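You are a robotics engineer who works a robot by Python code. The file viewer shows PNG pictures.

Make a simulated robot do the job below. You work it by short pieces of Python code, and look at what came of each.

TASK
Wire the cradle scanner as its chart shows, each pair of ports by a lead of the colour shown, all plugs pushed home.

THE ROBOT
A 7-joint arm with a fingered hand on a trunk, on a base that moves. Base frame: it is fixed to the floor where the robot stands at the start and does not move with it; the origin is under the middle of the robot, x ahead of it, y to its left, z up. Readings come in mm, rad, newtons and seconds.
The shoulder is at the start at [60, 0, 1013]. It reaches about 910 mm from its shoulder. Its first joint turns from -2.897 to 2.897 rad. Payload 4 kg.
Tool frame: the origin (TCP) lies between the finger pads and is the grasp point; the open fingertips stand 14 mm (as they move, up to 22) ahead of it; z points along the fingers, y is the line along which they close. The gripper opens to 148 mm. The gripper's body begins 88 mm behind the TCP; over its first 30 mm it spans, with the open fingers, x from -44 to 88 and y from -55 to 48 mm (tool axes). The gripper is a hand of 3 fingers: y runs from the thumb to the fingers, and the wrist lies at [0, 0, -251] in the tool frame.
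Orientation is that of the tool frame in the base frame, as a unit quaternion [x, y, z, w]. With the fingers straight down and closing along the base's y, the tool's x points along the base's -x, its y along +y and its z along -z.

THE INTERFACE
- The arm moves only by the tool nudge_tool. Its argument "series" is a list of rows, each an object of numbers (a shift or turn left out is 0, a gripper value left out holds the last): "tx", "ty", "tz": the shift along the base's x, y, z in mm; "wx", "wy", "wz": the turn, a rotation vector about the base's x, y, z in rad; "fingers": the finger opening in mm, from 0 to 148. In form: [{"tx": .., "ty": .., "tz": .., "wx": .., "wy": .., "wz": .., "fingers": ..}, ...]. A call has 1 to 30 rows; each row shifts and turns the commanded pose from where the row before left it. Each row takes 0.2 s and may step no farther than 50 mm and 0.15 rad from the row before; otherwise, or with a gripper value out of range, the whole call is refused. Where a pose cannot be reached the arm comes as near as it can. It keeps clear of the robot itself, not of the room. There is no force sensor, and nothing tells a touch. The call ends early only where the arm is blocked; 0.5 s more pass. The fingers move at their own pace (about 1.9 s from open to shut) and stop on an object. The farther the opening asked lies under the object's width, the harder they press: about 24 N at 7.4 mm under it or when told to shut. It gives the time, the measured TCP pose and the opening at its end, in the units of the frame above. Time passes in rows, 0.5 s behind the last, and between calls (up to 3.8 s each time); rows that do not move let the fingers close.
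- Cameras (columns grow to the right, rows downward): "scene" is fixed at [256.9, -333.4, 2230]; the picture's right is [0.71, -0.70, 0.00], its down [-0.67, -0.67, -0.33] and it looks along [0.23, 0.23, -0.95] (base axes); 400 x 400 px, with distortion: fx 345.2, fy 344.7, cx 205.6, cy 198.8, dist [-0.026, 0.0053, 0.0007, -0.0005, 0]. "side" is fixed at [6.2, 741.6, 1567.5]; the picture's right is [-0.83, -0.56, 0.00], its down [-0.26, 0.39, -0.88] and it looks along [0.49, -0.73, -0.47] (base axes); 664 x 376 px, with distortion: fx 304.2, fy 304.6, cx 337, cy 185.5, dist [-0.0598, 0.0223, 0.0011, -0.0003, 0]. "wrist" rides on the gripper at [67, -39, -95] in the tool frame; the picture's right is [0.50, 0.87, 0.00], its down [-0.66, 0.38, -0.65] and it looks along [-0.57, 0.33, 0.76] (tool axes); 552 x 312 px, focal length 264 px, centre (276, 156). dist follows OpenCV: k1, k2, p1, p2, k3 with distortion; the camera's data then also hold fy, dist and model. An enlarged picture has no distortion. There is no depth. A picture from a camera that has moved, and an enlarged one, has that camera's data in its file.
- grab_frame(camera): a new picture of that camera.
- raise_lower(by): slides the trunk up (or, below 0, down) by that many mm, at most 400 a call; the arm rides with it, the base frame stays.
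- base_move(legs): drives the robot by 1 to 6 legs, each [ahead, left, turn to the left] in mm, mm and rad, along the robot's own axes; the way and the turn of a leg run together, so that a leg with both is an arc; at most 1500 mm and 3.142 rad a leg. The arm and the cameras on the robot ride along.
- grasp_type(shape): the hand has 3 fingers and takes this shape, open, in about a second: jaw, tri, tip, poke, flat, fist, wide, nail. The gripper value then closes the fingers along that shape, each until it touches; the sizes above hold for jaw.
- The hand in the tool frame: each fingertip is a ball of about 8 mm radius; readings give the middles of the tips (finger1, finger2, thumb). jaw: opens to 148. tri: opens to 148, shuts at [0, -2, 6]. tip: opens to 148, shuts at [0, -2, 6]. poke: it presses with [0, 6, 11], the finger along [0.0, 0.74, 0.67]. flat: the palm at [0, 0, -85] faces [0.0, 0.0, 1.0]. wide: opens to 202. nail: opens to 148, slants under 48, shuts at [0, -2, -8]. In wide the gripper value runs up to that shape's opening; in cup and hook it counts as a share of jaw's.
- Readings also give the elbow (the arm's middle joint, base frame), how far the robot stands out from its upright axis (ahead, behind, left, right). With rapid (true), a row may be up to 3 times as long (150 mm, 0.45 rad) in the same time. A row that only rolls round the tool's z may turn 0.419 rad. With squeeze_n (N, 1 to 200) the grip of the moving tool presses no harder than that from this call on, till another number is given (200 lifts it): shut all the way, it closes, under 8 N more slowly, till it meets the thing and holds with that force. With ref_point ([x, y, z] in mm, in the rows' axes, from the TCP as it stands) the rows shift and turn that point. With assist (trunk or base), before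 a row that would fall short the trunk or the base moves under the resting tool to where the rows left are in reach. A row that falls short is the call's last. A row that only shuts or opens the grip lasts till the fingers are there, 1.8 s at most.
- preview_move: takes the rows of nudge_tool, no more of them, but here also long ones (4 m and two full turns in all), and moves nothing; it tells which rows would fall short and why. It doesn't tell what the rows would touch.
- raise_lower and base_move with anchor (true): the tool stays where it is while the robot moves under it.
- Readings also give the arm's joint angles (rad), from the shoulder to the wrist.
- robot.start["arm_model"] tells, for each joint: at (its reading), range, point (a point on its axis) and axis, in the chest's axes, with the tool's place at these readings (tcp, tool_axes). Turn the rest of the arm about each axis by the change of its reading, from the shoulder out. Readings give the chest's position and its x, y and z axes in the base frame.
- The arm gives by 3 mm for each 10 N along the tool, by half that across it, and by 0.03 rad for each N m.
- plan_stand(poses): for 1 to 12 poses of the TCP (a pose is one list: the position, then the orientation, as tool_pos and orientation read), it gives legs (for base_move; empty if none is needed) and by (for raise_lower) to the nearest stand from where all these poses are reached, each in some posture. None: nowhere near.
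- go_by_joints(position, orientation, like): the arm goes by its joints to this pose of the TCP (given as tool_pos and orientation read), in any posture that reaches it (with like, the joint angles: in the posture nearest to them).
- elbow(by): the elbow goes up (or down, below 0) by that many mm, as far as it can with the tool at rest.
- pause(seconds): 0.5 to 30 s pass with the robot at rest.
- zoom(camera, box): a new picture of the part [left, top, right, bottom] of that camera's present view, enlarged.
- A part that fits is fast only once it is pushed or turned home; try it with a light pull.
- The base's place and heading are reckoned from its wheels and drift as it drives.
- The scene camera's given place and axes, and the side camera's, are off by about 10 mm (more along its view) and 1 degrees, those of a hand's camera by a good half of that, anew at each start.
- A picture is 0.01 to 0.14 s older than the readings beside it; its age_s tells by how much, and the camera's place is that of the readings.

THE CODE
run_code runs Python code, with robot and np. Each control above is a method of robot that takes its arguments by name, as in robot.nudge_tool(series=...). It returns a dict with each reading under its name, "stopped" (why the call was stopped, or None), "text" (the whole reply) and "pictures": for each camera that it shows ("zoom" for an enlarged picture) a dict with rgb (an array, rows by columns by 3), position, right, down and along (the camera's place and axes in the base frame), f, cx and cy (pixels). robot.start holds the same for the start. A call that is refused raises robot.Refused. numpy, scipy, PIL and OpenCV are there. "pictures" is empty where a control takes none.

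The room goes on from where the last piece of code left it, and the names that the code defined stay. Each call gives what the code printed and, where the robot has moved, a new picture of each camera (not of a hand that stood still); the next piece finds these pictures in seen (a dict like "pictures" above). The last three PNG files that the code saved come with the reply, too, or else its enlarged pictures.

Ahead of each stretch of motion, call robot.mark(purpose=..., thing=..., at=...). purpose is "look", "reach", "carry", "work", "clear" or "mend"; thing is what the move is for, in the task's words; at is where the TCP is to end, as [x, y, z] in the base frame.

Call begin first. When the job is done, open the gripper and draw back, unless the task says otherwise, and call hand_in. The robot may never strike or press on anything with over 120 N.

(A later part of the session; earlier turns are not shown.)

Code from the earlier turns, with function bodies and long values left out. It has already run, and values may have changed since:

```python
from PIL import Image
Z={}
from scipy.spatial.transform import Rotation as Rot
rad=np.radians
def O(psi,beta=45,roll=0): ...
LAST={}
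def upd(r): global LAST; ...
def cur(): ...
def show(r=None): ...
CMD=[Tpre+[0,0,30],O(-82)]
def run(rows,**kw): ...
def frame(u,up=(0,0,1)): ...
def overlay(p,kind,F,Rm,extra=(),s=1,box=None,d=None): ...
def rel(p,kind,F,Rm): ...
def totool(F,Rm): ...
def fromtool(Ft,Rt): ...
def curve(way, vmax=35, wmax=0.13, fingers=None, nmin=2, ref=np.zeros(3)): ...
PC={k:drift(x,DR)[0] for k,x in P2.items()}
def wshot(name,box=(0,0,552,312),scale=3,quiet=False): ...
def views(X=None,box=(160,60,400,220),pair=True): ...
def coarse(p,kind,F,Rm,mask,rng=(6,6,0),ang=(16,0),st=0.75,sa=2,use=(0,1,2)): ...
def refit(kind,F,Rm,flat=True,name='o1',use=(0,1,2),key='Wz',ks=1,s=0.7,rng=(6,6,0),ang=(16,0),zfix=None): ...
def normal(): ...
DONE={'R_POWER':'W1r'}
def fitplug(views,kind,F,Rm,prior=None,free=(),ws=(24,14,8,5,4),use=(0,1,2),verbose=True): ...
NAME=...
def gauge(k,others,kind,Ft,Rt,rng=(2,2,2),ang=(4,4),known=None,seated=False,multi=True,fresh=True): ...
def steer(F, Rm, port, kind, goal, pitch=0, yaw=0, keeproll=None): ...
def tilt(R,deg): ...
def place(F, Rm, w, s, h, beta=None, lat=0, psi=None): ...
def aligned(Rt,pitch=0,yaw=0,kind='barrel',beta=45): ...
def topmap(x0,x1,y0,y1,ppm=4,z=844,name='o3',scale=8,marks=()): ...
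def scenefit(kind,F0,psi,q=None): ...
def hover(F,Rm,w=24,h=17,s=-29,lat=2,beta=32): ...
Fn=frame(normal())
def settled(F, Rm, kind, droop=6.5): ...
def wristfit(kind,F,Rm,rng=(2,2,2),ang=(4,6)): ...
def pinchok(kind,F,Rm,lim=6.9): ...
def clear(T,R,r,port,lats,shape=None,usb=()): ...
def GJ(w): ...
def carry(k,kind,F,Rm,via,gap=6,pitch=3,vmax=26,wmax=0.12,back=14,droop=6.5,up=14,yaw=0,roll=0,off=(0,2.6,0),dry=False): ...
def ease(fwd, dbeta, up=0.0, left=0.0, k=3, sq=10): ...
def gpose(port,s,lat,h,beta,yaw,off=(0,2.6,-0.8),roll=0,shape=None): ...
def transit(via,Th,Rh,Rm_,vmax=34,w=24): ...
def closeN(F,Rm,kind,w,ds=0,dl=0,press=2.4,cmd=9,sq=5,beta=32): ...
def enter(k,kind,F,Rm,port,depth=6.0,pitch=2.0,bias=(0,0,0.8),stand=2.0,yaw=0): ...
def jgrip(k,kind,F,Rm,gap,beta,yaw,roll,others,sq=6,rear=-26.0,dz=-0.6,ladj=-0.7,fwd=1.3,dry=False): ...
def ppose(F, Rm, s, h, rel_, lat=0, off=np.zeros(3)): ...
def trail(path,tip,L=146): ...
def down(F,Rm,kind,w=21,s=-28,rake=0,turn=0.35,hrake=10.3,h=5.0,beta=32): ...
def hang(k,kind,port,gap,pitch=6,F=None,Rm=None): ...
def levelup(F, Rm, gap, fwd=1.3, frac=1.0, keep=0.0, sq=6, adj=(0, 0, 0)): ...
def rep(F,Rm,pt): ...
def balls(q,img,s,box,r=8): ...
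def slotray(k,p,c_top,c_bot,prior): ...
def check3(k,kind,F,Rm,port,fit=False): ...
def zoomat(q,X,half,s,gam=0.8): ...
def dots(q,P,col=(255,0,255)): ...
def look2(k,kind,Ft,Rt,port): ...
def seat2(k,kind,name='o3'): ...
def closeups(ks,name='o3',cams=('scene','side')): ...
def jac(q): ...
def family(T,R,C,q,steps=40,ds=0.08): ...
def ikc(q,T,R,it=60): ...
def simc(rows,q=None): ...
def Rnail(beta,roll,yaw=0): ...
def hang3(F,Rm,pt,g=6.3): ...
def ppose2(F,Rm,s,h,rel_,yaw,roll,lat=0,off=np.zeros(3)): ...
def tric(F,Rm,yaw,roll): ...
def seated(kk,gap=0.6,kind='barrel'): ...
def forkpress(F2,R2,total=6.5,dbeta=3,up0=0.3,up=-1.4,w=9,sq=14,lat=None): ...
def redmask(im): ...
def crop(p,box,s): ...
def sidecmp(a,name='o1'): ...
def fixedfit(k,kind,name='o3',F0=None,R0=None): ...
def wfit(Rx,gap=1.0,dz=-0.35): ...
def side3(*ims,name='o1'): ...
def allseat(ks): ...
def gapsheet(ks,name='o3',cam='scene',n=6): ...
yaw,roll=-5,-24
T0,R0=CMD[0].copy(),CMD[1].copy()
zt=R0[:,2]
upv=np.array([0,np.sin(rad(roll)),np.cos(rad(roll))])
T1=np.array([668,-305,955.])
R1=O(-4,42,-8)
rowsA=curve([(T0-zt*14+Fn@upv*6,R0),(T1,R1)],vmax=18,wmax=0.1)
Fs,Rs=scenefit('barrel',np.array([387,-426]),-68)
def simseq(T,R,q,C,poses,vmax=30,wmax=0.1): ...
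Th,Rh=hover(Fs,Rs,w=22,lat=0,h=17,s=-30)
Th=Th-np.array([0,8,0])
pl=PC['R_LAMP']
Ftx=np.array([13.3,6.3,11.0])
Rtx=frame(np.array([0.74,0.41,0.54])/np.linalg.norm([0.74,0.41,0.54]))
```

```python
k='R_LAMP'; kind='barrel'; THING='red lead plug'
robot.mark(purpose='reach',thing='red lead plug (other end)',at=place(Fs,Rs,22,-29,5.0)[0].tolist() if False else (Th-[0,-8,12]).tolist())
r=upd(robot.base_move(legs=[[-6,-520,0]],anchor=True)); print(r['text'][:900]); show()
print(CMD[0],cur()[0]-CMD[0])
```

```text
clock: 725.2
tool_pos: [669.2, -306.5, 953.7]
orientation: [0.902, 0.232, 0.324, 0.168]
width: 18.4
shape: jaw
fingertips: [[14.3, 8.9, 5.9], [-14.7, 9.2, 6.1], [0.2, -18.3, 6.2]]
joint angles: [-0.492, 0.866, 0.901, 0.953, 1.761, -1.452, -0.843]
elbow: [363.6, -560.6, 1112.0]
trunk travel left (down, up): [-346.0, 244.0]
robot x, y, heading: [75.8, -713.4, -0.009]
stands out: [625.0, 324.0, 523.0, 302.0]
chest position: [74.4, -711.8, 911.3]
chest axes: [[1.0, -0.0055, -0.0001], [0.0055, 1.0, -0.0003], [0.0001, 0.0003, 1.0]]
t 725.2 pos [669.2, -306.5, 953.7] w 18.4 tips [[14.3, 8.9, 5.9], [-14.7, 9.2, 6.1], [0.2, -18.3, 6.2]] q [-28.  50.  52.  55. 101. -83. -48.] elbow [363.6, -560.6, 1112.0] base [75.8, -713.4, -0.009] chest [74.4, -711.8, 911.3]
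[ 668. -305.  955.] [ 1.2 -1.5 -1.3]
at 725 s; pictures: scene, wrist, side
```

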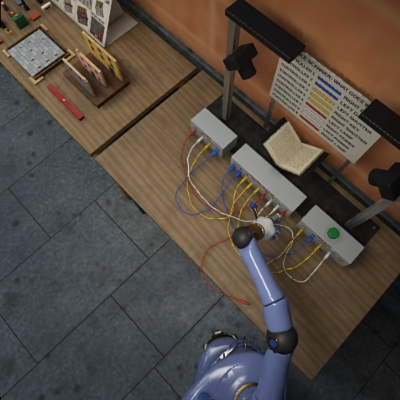

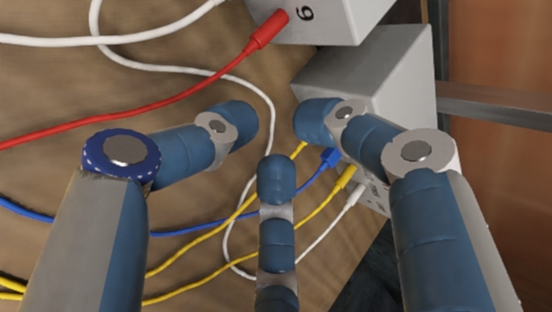

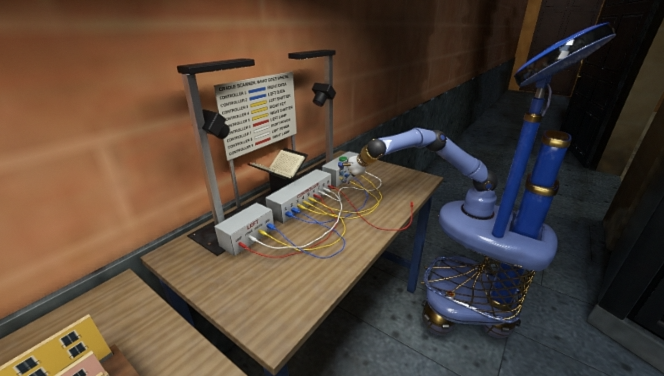

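```python
p=wshot('Wz',(200,0,384,104),6); m=np.zeros(p['rgb'].shape[:2],np.uint8)
g0=PC['C9']+np.array([-1,-9.5,-0.3])
F9,R9=coarse(p,kind,g0,Fn.copy(),m,(5,5,0),(2,0),use=(0,2)); F9,R9=fitplug([(p,m,1)],kind,F9,R9,prior=lambda F,R:np.r_[(F[2]-g0[2])*15,np.degrees(Rot.from_matrix(Fn.T@R).as_rotvec())*[0.5,3,0.3]],ws=(10,7,5,4),use=(0,2))
print('C9 seen - PC',F9-PC['C9'],np.degrees(R9[:,0]@Fn)[1:]); Image.fromarray(overlay(p,kind,F9,R9,s=0.7)).save('o1.png')
rowsB=transit([((520,-345,945),O(-38,36))],Th,Rh,Rs,vmax=34,w=22); q=simc(rowsB); print(len(rowsB)); print(q.round(0)[::2]); print(robot.preview_move(series=rowsB)['text'][:120])
```

```text
camTCP-cmd [ 0.87 -2.91 -0.8 ] [ 0.01 -0.19 -0.27]
fit n 110 med 0.93 in 0.72 {}
C9 seen - PC [ -2.12 -11.9   -0.34] [-1.28  0.46]
12
[[ -29.   49.   52.   56.  102.  -86.  -44.    0.  355. -558. 1117.]
 [ -30.   45.   52.   63.  107.  -93.  -26.    0.  339. -560. 1134.]
 [ -30.   41.   53.   69.  114.  -99.   -8.    0.  327. -566. 1149.]
 [ -29.   37.   55.   78.  123. -102.    9.    0.  313. -578. 1166.]
 [ -27.   33.   56.   89.  133. -101.   25.    0.  298. -594. 1183.]
 [ -25.   32.   55.   96.  139.  -96.   37.    0.  299. -600. 1186.]]
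every row is in reach
fingertips at the last pose, as now bent (base frame): [[388.0, -437.0, 863.0], [366.0, -422.0, 84
at 725 s; pictures: scene, wrist, side, o1.png
```

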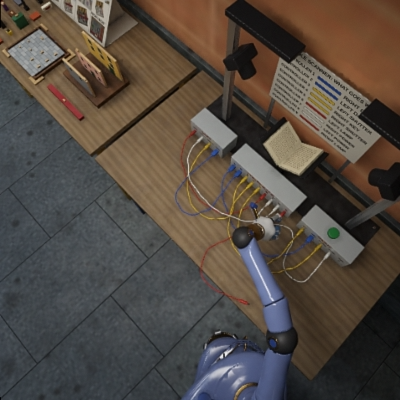

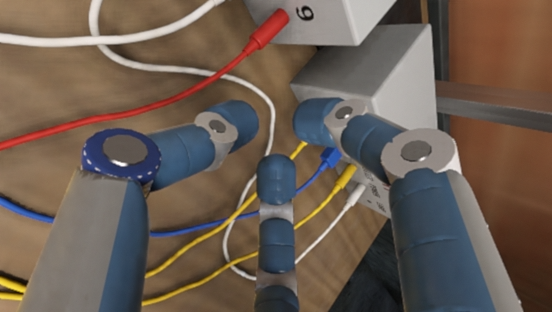

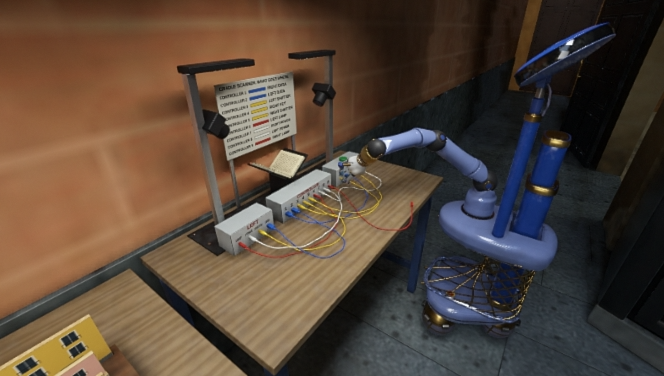

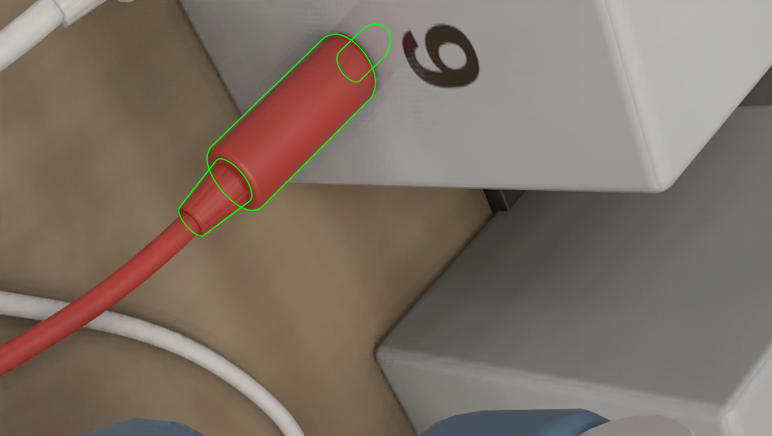

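```python
upd(robot.grasp_type(shape='nail'))
rowsB=transit([((520,-345,945),O(-38,36))],Th,Rh,Rs,vmax=29,w=22)
run(rowsB); show(); wshot('Wz',(160,60,400,220),6)
F,Rm=refit(kind,Fs+np.array([0,-10,0]),Rs,rng=(6,6,0),ang=(4,0),zfix=845.8)
```

```text
cmd [ 380.78 -417.45  860.65] meas-cmd [ 2.12 -3.65 -0.35] [-0.47 -0.02 -0.22]
t 729.3 pos [382.9, -421.1, 860.3] w 21.7 tips [[16.4, 8.8, -6.9], [-14.5, 9.7, -8.7], [0.2, -19.5, -8.2]] q [-26.  32.  53.  98. 139. -94.  37.] elbow [300.3, -599.7, 1186.0] base [75.8, -713.3, -0.009] chest [74.3, -711.8, 911.3]
camTCP-cmd [ 1.99 -3.44  1.07] [-0.45  0.1  -0.29]
fit n 145 med 0.33 in 0.89 {}
F [ 387.97 -434.36  846.16] u [ 0.38 -0.93 -0.  ] psi -67.8
[[ -2.52   0.95  31.34]
 [-25.62 -15.4   18.78]
 [-27.02  17.22  17.2 ]]
at 729 s; pictures: scene, wrist, side, o1.png
```

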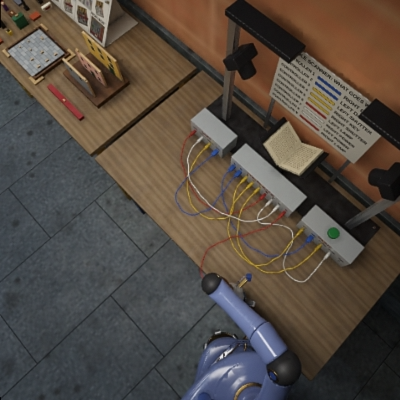

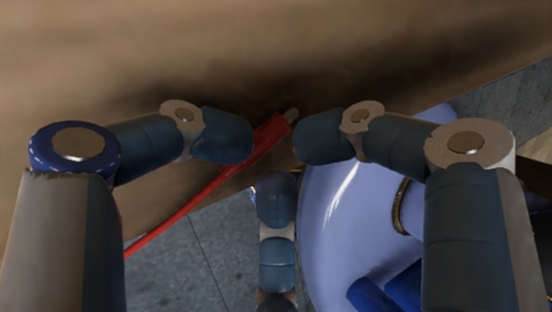

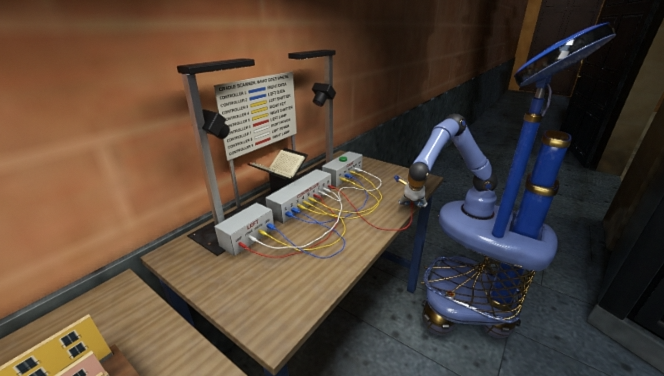

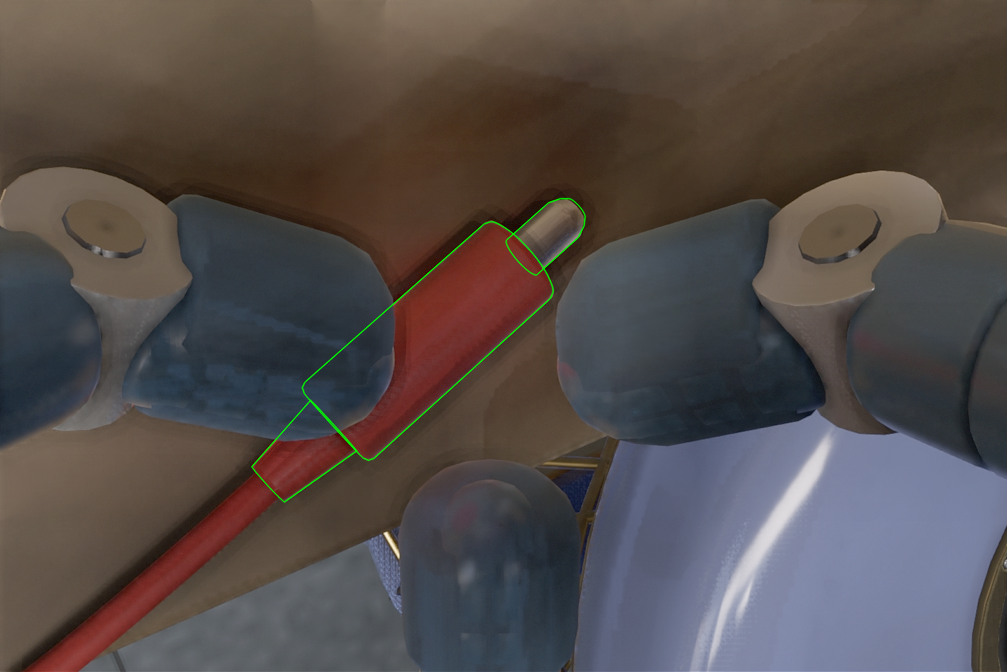

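```python
F,Rm=down(F,Rm,kind,w=22,s=-28.8,h=4.6)
```

```text
cmd [ 379.78 -415.69  847.83] meas-cmd [ 1.82 -2.11 -1.03] [-0.02  0.12 -0.15]
t 730.4 pos [381.6, -417.8, 846.8] w 21.3 tips [[16.4, 8.8, -6.9], [-16.1, 9.5, -8.2], [0.2, -19.5, -8.2]] q [-27.  33.  52.  99. 138. -92.  39.] elbow [306.0, -597.2, 1179.3] base [75.8, -713.3, -0.009] chest [74.3, -711.9, 911.4]
camTCP-cmd [ 1.59 -2.7   0.74] [-0.07  0.15 -0.25]
fit n 151 med 0.36 in 0.9 {}
F [ 387.28 -434.6   846.62] u [ 0.37 -0.93 -0.  ] psi -68.0
[[ -5.07   1.18  17.56]
 [-29.31 -15.74   4.  ]
 [-29.77  17.52   3.85]]
at 730 s; pictures: scene, wrist, side, o1.png
```

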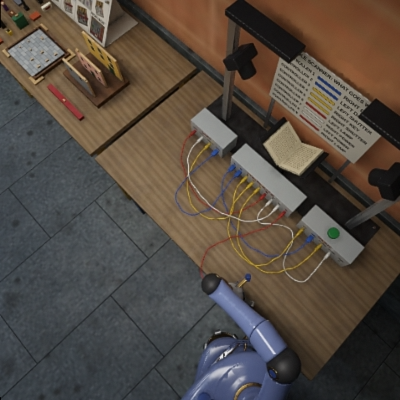

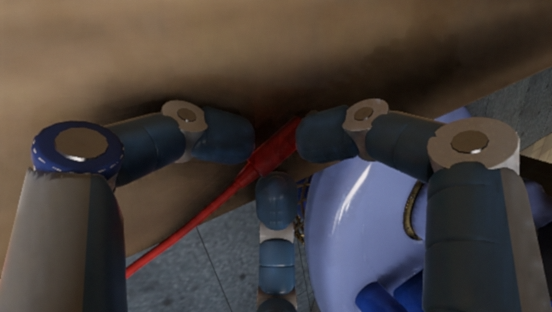

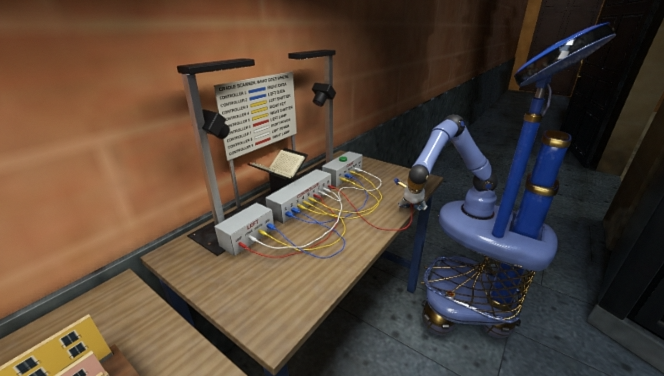

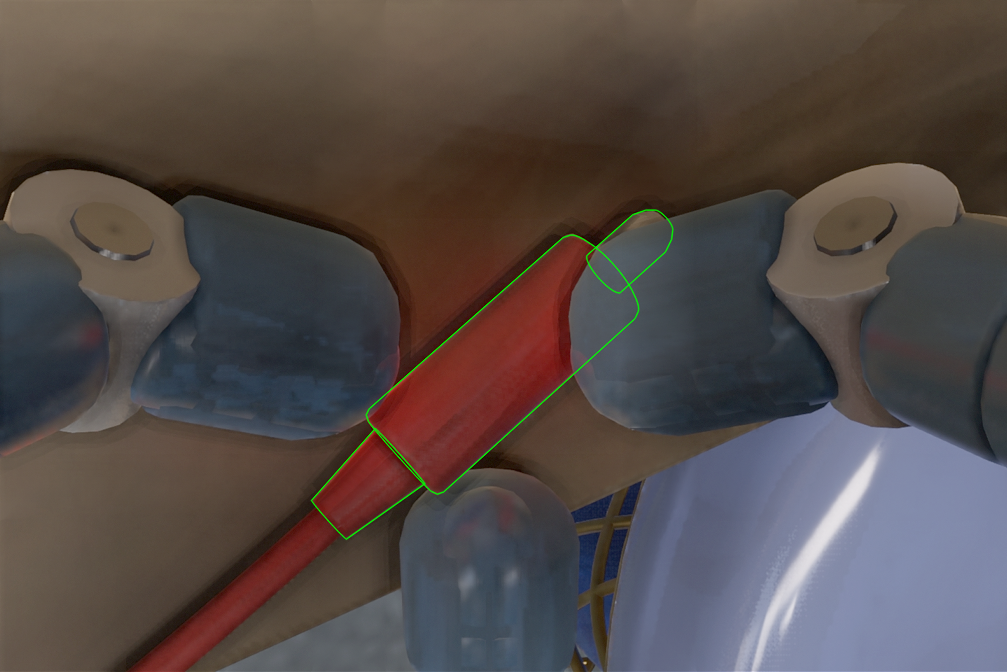

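```python
F,Rm=closeN(F,Rm,kind,22,ds=0.8,dl=-0.7,press=1.6)
F,Rm=refit(kind,F,Rm,rng=(2,2,0),ang=(4,0),zfix=846.2); pinchok(kind,F,Rm)
```

```text
cmd [ 379.43 -416.7   845.23] meas-cmd [ 1.57 -2.2   0.47] [ 0.02 -0.13 -0.08]
t 732.0 pos [381.0, -418.9, 845.7] w 14.5 tips [[10.8, 5.6, -9.9], [-11.3, 6.7, -9.0], [-0.5, -15.5, -8.8]] q [-27.  33.  52. 100. 138. -91.  39.] elbow [303.5, -598.2, 1184.1] base [75.8, -713.3, -0.009] chest [74.2, -712.0, 911.3]
camTCP-cmd [ 1.56 -1.91  1.78] [-0.01  0.03 -0.24]
fit n 125 med 1.26 in 0.61 {}
F [ 387.95 -434.05  847.18] u [ 0.35 -0.94  0.  ] psi -69.3
[[-11.74  -0.42  14.65]
 [-26.8  -12.78   4.1 ]
 [-28.82  11.81   3.12]]
fit n 129 med 0.45 in 0.88 {}
F [ 388.73 -433.66  846.16] u [ 0.39 -0.92 -0.  ] psi -66.9
[[-11.74  -0.8   15.63]
 [-27.26 -12.52   5.05]
 [-28.26  12.13   4.06]]
pinch ok True
at 732 s; pictures: scene, wrist, side, o1.png
```

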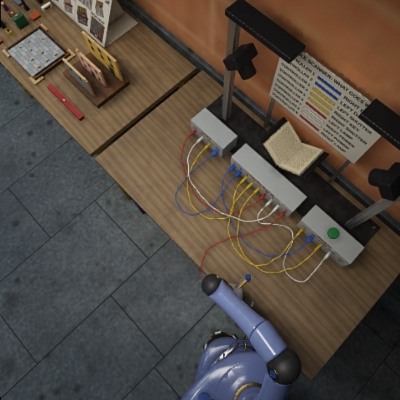

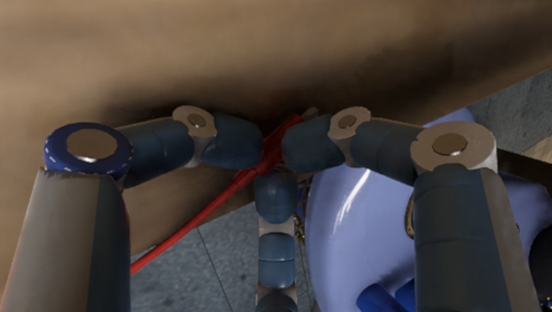

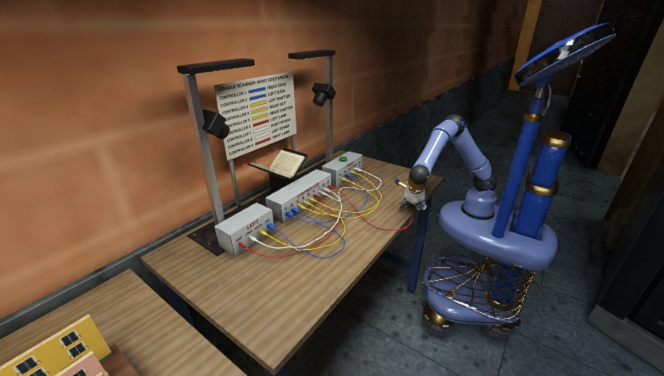

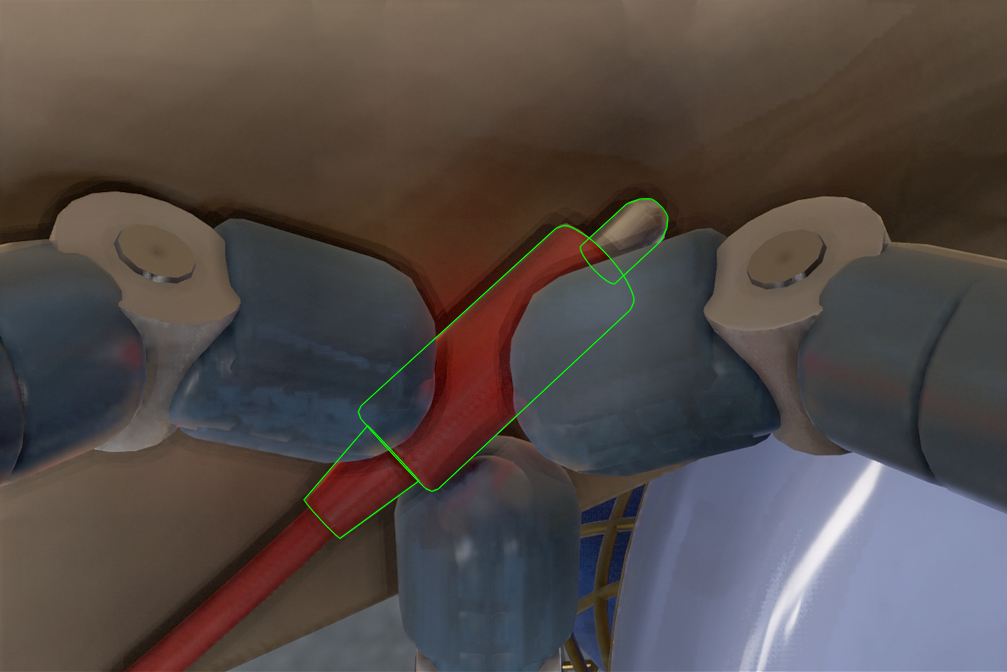

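```python
Ft,Rt=settled(F,Rm,kind,1.5)
via=[((440,-488,886),O(-53,33)),((535,-575,920),O(-27,35)),((645,-605,925),O(-6,37,-7)),((712,-588,898),O(0,38,-13))]
rows=carry(k,kind,F,Rm,via=via,gap=7,pitch=6,droop=1.5,up=12,roll=-14,off=(1.9,8.5,-0.5),vmax=25,wmax=0.1,dry=True)
q=simc(rows); print(q.round(0)[::3]); print(np.abs(np.diff(q[:,:7],axis=0)).max())
Tend=CMD[0]+np.sum([[w.get('tx',0),w.get('ty',0),w.get('tz',0)] for w in rows],0)
robot.mark(purpose='carry',thing=THING+' to '+NAME[k],at=Tend.tolist())
run(rows[:3]); show(); wshot('Wz',(160,60,400,220),6)
Fa,Ra=fromtool(Ft,Rt); Fa,Ra=refit(kind,Fa,Ra,flat=False,rng=(2,2,2),ang=(6,8)); print(totool(Fa,Ra)[0],Ft,totool(Fa,Ra)[1][:,0],Rt[:,0])
```

```text
24 rows; beta 37.6 q [[20.0, 1.0, 51.0, 118.0, 137.0, -45.0, -48.0], [28.0, 27.0, 50.0, 104.0, 126.0, -23.0, -58.0]] max step 10.6
[[ -27.   33.   52.   99.  138.  -92.   39.    0.  301. -595. 1182.]
 [ -19.   25.   56.  104.  136.  -89.   26.    0.  279. -631. 1207.]
 [  -0.   12.   60.  114.  135.  -76.    2.    0.  221. -680. 1237.]
 [  16.   -2.   57.  120.  142.  -55.  -29.    0.  148. -684. 1249.]
 [  20.    1.   51.  118.  137.  -45.  -48.    0.  171. -695. 1248.]
 [  20.   13.   49.  110.  127.  -43.  -59.    0.  236. -719. 1234.]
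 [  16.   23.   47.  104.  117.  -42.  -57.    0.  289. -730. 1212.]
 [  26.   23.   50.  107.  125.  -26.  -56.    0.  285. -754. 1212.]]
10.606642650620524
cmd [ 386.4  -426.5   870.26] meas-cmd [ 0.8  -3.8  -2.76] [-0.09 -0.24 -0.07]
t 733.2 pos [387.2, -430.3, 867.5] w 13.9 tips [[10.8, 5.6, -9.9], [-12.3, 6.1, -8.9], [-0.5, -15.5, -8.8]] q [-23.  30.  56. 101. 137. -92.  33.] elbow [291.8, -613.2, 1194.1] base [75.8, -713.3, -0.009] chest [74.3, -712.3, 911.1]
camTCP-cmd [ 1.06 -3.2  -0.17] [-0.19 -0.14 -0.05]
fit n 127 med 0.46 in 0.92 {}
F [ 396.26 -444.1   868.44] u [ 0.45 -0.89 -0.02] psi -63.2
[[-12.16  -0.85  16.29]
 [-28.   -12.92   4.54]
 [-28.64  11.68   4.24]]
[12.17  5.6  10.4 ] [12.47  5.51 10.12] [0.72 0.42 0.55] [0.73 0.4  0.55]
at 733 s; pictures: scene, wrist, side, o1.png
```

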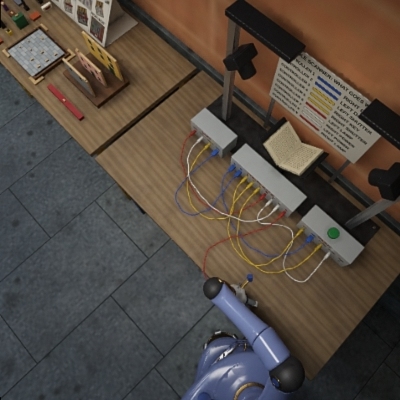

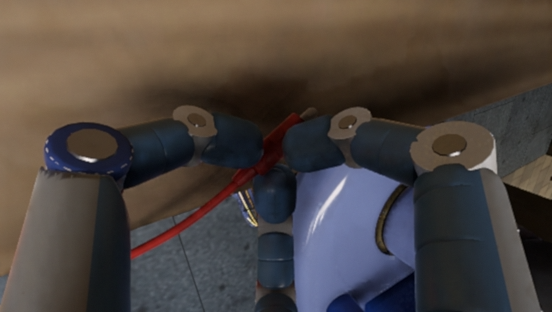

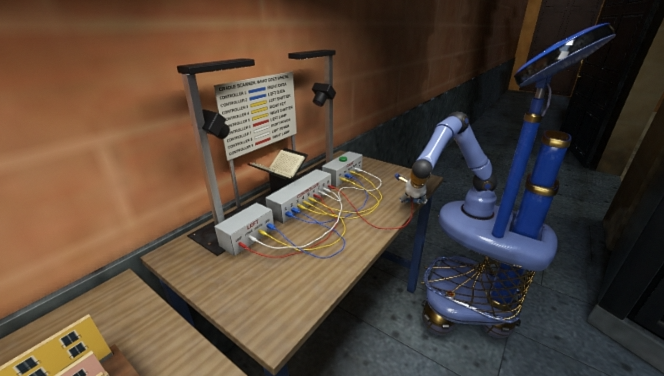

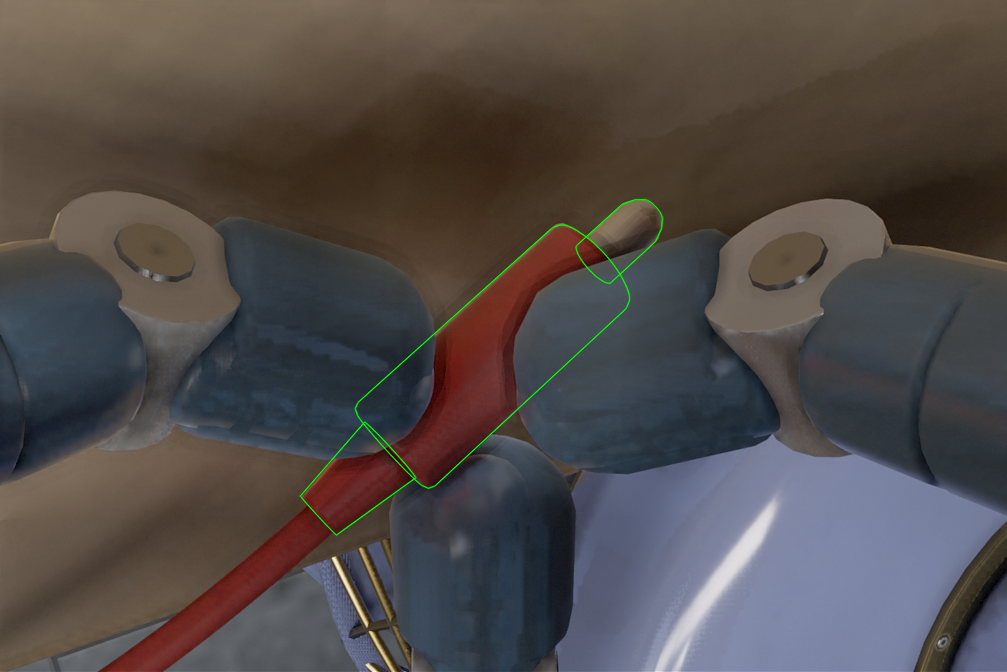

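```python
run(rows[3:]); show()
```

```text
cmd [ 719.82 -582.69  878.09] meas-cmd [-0.02 -2.81 -2.19] [-0.02  0.05 -0.35]
t 737.9 pos [719.8, -585.5, 875.9] w 10.9 tips [[10.0, 5.4, -9.7], [-11.2, 6.5, -7.8], [0.1, -14.6, -7.8]] q [ 28.  28.  51. 105. 125. -23. -57.] elbow [301.6, -772.5, 1199.1] base [75.8, -713.3, -0.009] chest [74.5, -712.8, 911.4]
at 738 s; pictures: scene, wrist, side
```

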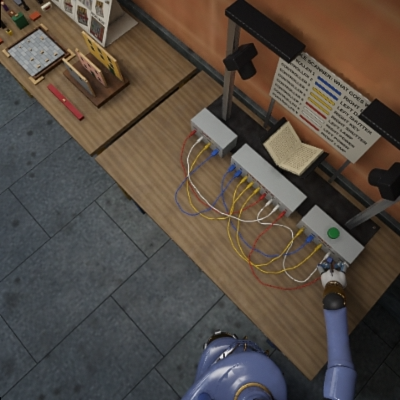

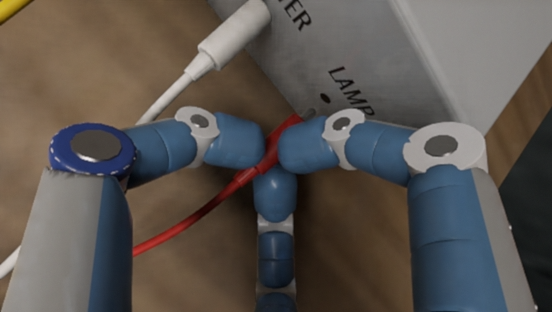

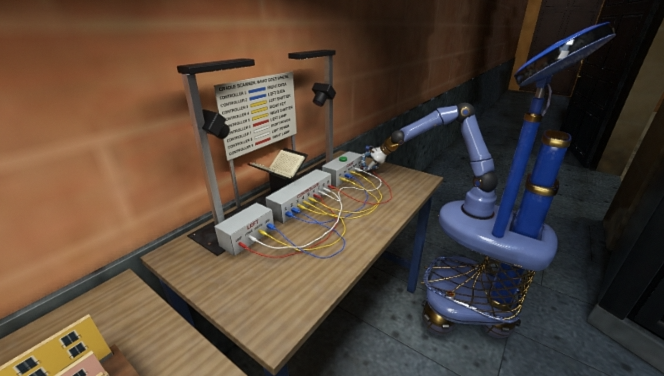

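```python
PC_LAMP0=PC['R_LAMP'].copy(); PC['R_LAMP']=PC_LAMP0+np.array([0,-11.,0])
F,Rm,port,e=gauge(k,[],kind,Ft,Rt,rng=(3,3,3),ang=(10,10),known=(np.array([-1.5,-0.6,-0.3]),2.))
```

```text
camTCP-cmd [ 0.25 -2.79  0.18] [ 0.03  0.07 -0.28]
   R_LAMP q 1.0 grow 0.04 on z [-2.33 -1.16  0.  ] 
fit n 121 med 0.52 in 0.79 {}
wrist TIP (in,left,up) [-7.19 -0.91 -2.04] yaw,pitch [-3.05  3.83] roll 13.8
fit n 164 med 0.53 in 0.85 {}
three TIP (in,left,up) [-6.82 -1.18 -2.77] yaw,pitch [-2.92  3.99] roll 13.8
shift [-2.11 -1.3  -0.38] in tool [10.6   6.71 13.33] [0.71 0.42 0.57]
[[-14.06  -3.87  17.88]
 [-27.5  -12.33   3.67]
 [-28.41  10.95   9.15]]
at 738 s; pictures: o2.png, o1.png
```

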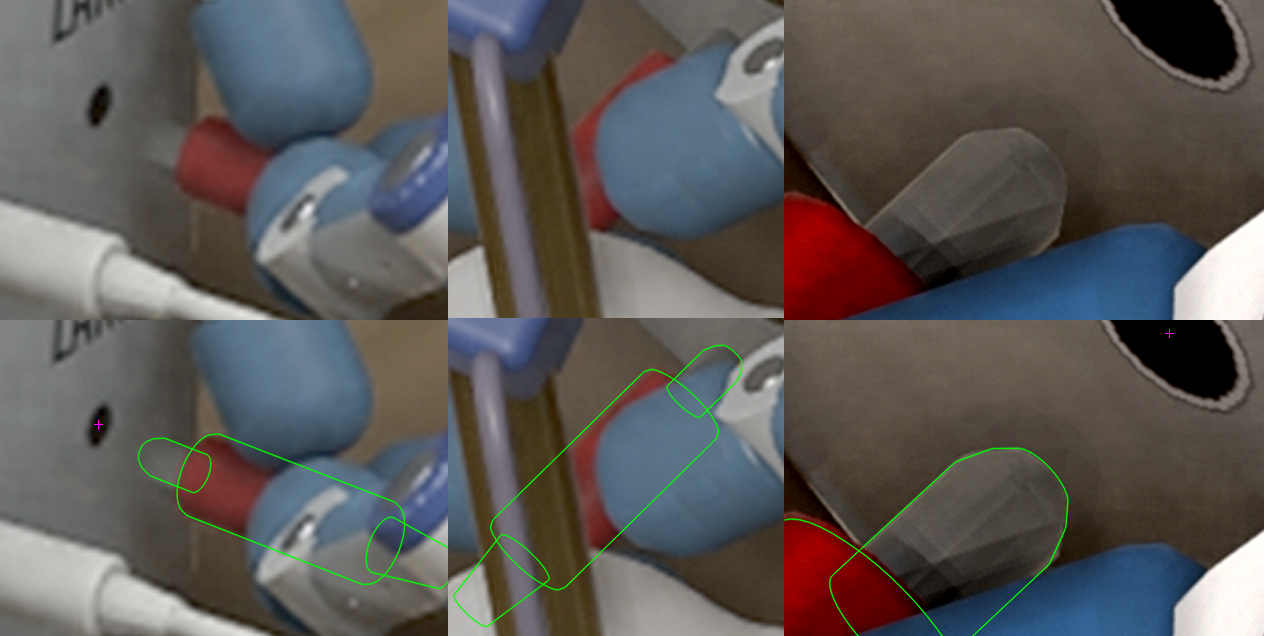

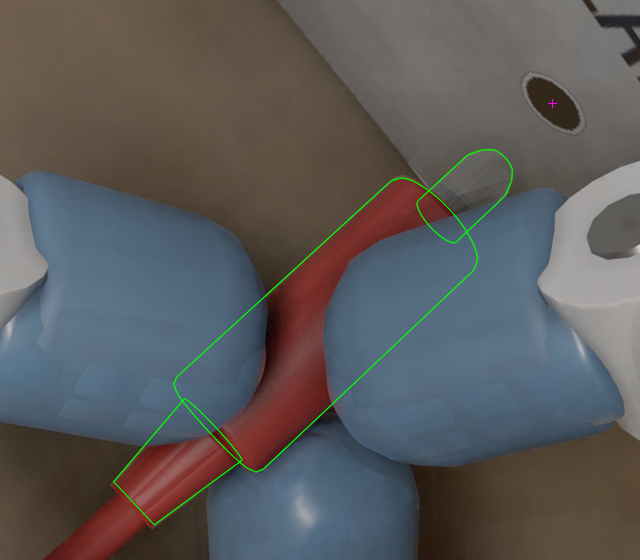

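```python
Ft,Rt=totool(F,Rm)
P_,R_,tip_t=steer(F,Rm,port,kind,(-1.9,0,-0.3),pitch=5.5,yaw=-1.0)
robot.mark(purpose='carry',thing=THING+' into '+NAME[k],at=(P_-R_@tip_t+normal()*7).tolist())
run(curve([(P_-normal()*2,R_),(P_,R_)],vmax=3.5,wmax=0.05,ref=tip_t)); show()
F,Rm,port,e=look2(k,kind,Ft,Rt,port); print(rel(Z['Wz'],kind,F,Rm))
```

```text
cmd [ 724.71 -582.48  879.85] meas-cmd [ 0.49 -2.02 -0.35] [-0.02 -0.3  -0.01]
t 738.8 pos [725.2, -584.5, 879.5] w 10.9 tips [[10.0, 5.4, -9.7], [-11.2, 6.5, -7.8], [0.1, -14.6, -7.8]] q [ 29.  28.  51. 105. 124. -21. -58.] elbow [306.1, -773.5, 1201.3] base [75.8, -713.3, -0.009] chest [74.7, -712.8, 911.4]
camTCP-cmd [ 0.8  -1.03 -0.87] [-0.08 -0.09 -0.2 ]
port q 0.81 0.07 [-2.64  0.01 -1.18]
fit n 120 med 0.48 in 0.87 {}
TIP [-0.95  0.57 -0.25] yaw,pitch [-1.27  4.82] roll 13.5
[[-14.17  -4.01  17.32]
 [-27.35 -12.62   2.95]
 [-28.49  10.68   8.33]]
at 739 s; pictures: scene, wrist, side, o2.png
```

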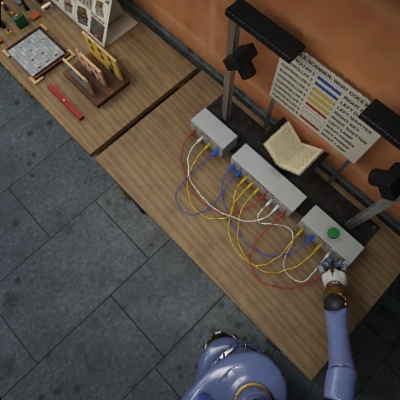

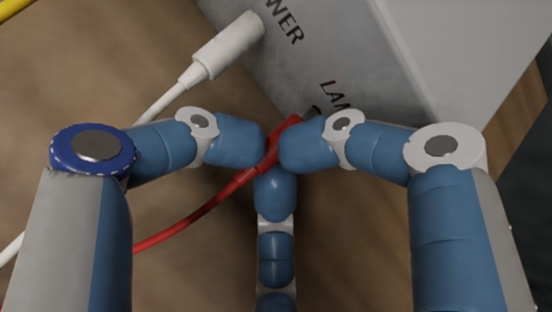

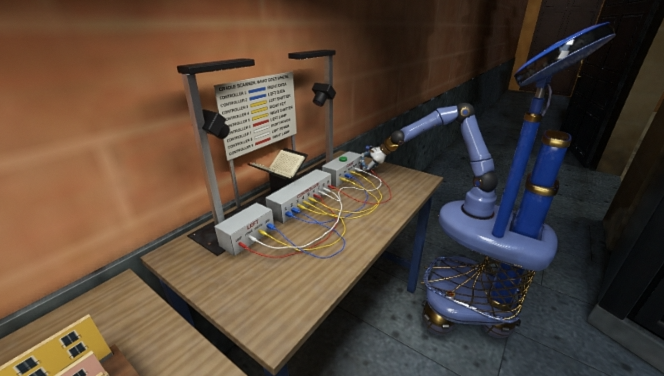

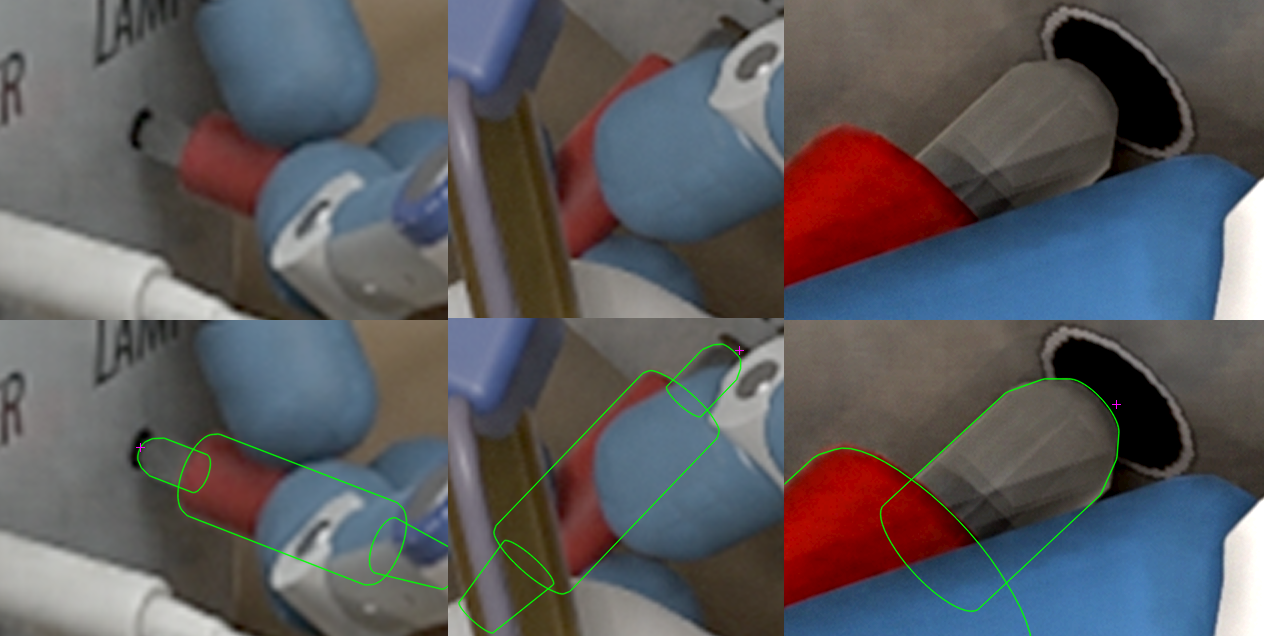

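```python
Ft,Rt=totool(F,Rm)
P1,R1,tip_t=steer(F,Rm,port,kind,(0.3,0.15,-0.1),pitch=5.3,yaw=-1.0); P2,R2,_=steer(F,Rm,port,kind,(3.0,0.1,0.1),pitch=7.2,yaw=-1.0)
run(curve([(P1,R1),(P2,R2)],vmax=1.6,wmax=0.03,ref=tip_t)); show()
views(X=PC[k]-normal()*15,pair=False)
F,Rm=fromtool(Ft,Rt); F,Rm,pt,gap=wristfit(kind,F,Rm); print('gap',gap,pt-PC[k]); check3(k,kind,F,Rm,pt)
```

```text
cmd [ 728.64 -583.13  879.09] meas-cmd [ 0.46 -1.97  0.81] [-0.01  0.02 -0.11]
t 740.0 pos [729.1, -585.1, 879.9] w 11.5 tips [[9.9, 6.2, -9.8], [-11.2, 6.5, -7.8], [0.1, -14.6, -7.8]] q [ 26.  27.  47. 106. 120. -17. -54.] elbow [298.0, -767.0, 1203.7] base [75.8, -713.3, -0.009] chest [74.4, -712.8, 911.4]
camTCP-cmd [-0.4  -2.46  0.12] [-0.07  0.05 -0.26]
fit n 94 med 0.51 in 0.97 {}
rim: score 0.53 gap 7.6 offset -0.2 -0.4
yaw,pitch [0.73 9.99]
[[-12.44  -5.11  16.88]
 [-26.8  -12.57   3.2 ]
 [-26.94  10.77   8.49]]
gap 7.599999999999998 [-3.23 -0.47  0.76]
TIP [1.38 0.22 0.64] yaw,pitch [0.73 9.99] roll 13.3
at 740 s; pictures: scene, wrist, side, o1.png, o2.png
```

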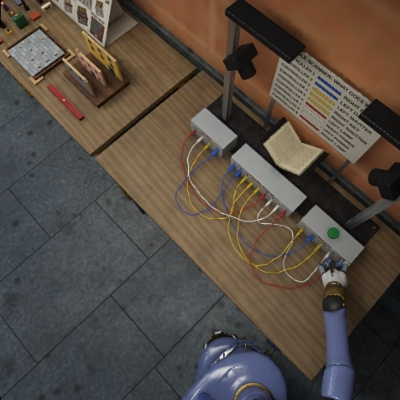

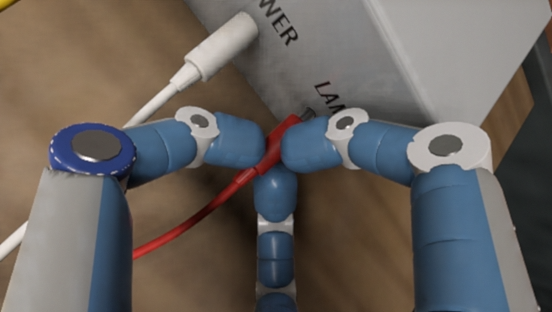

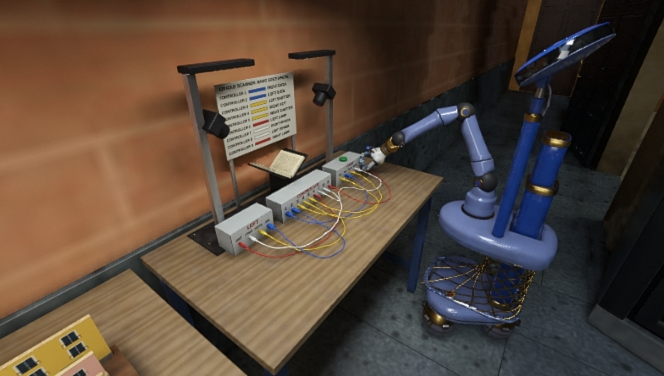

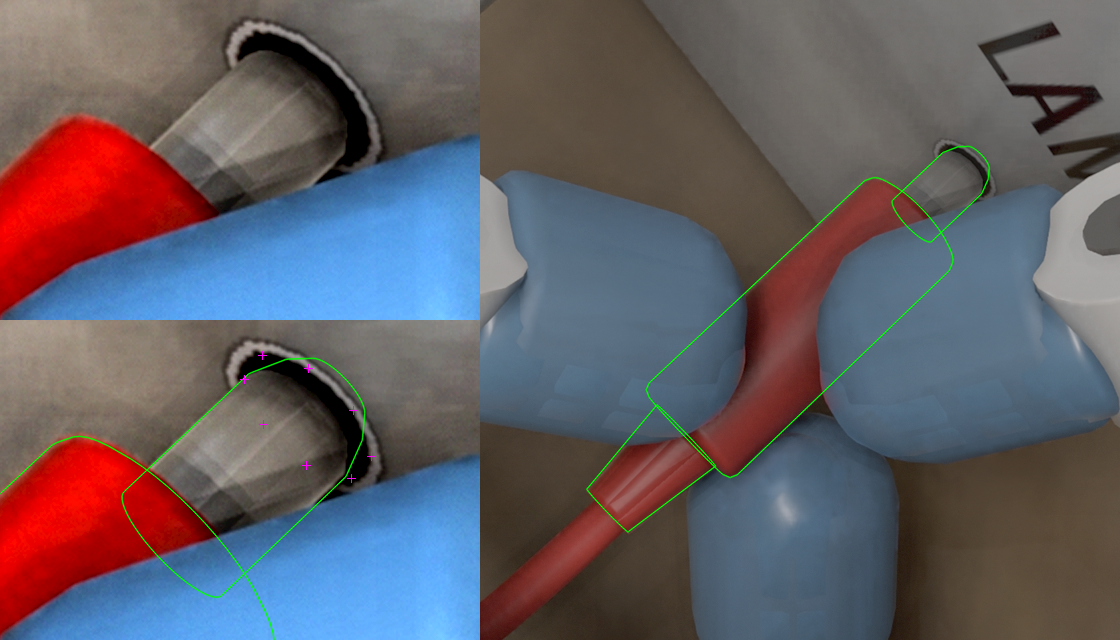

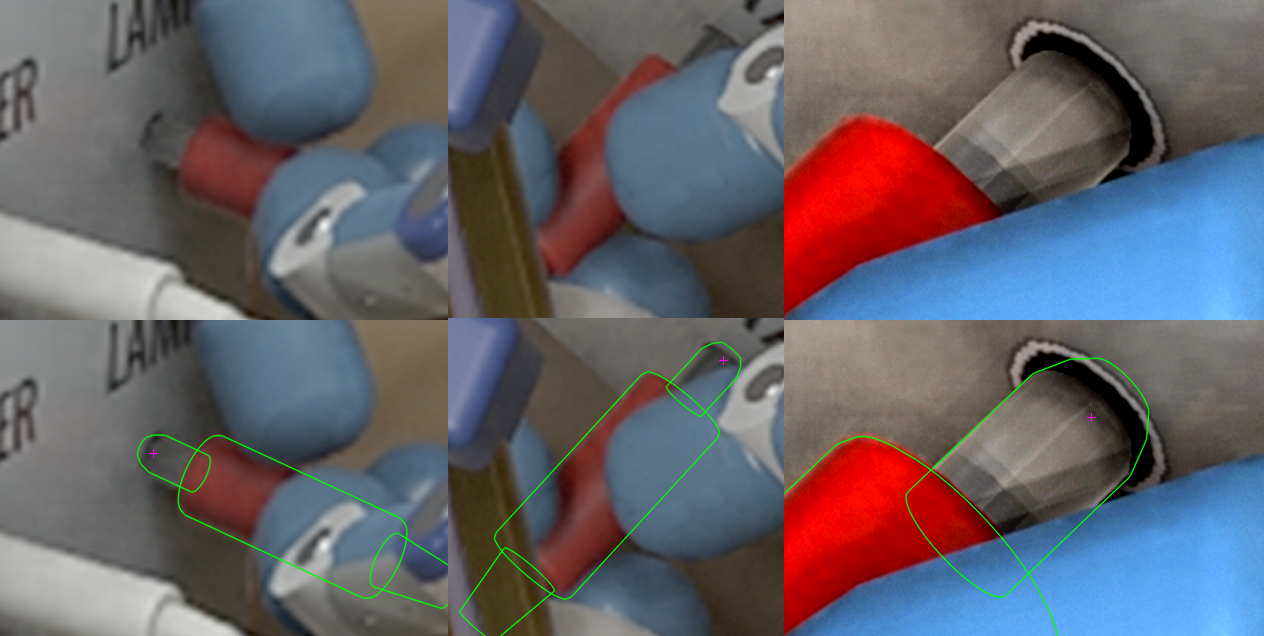

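```python
ease(3.0,3.5,up=2.3,left=0.0,k=3,sq=8)
views(X=PC[k]-normal()*15,pair=False)
R0_=Fn@Rot.from_euler('y',-6,degrees=True).as_matrix(); F,Rm,pt,gap=wristfit(kind,pt-R0_[:,0]*5.5,R0_); print('gap',gap,pt-PC[k]); check3(k,kind,F,Rm,pt)
```

```text
cmd [ 731.41 -583.34  881.99] meas-cmd [-1.91 -3.66 -0.39] [-0.22 -0.2  -0.28]
t 741.0 pos [729.5, -587.0, 881.6] w 11.5 tips [[5.6, 2.8, -12.3], [-11.0, 5.8, -8.3], [0.4, -13.8, -9.0]] q [ 18.  23.  36. 108. 110. -11. -40.] elbow [291.5, -742.5, 1212.1] base [75.8, -713.3, -0.009] chest [74.3, -712.6, 911.4]
camTCP-cmd [-0.32 -3.65 -0.9 ] [-0.26 -0.14 -0.36]
fit n 84 med 0.43 in 0.9 {}
rim: score 0.51 gap 5.7 offset 0.0 0.0
yaw,pitch [3.04 6.59]
[[-19.81  -3.61  17.81]
 [-27.51 -11.24   4.29]
 [-26.85  10.68  10.09]]
gap 5.699999999999998 [-2.38 -0.87 -0.46]
TIP [3.27 0.18 0.38] yaw,pitch [3.04 6.59] roll 0.1
at 741 s; pictures: scene, wrist, side, o1.png, o2.png
```

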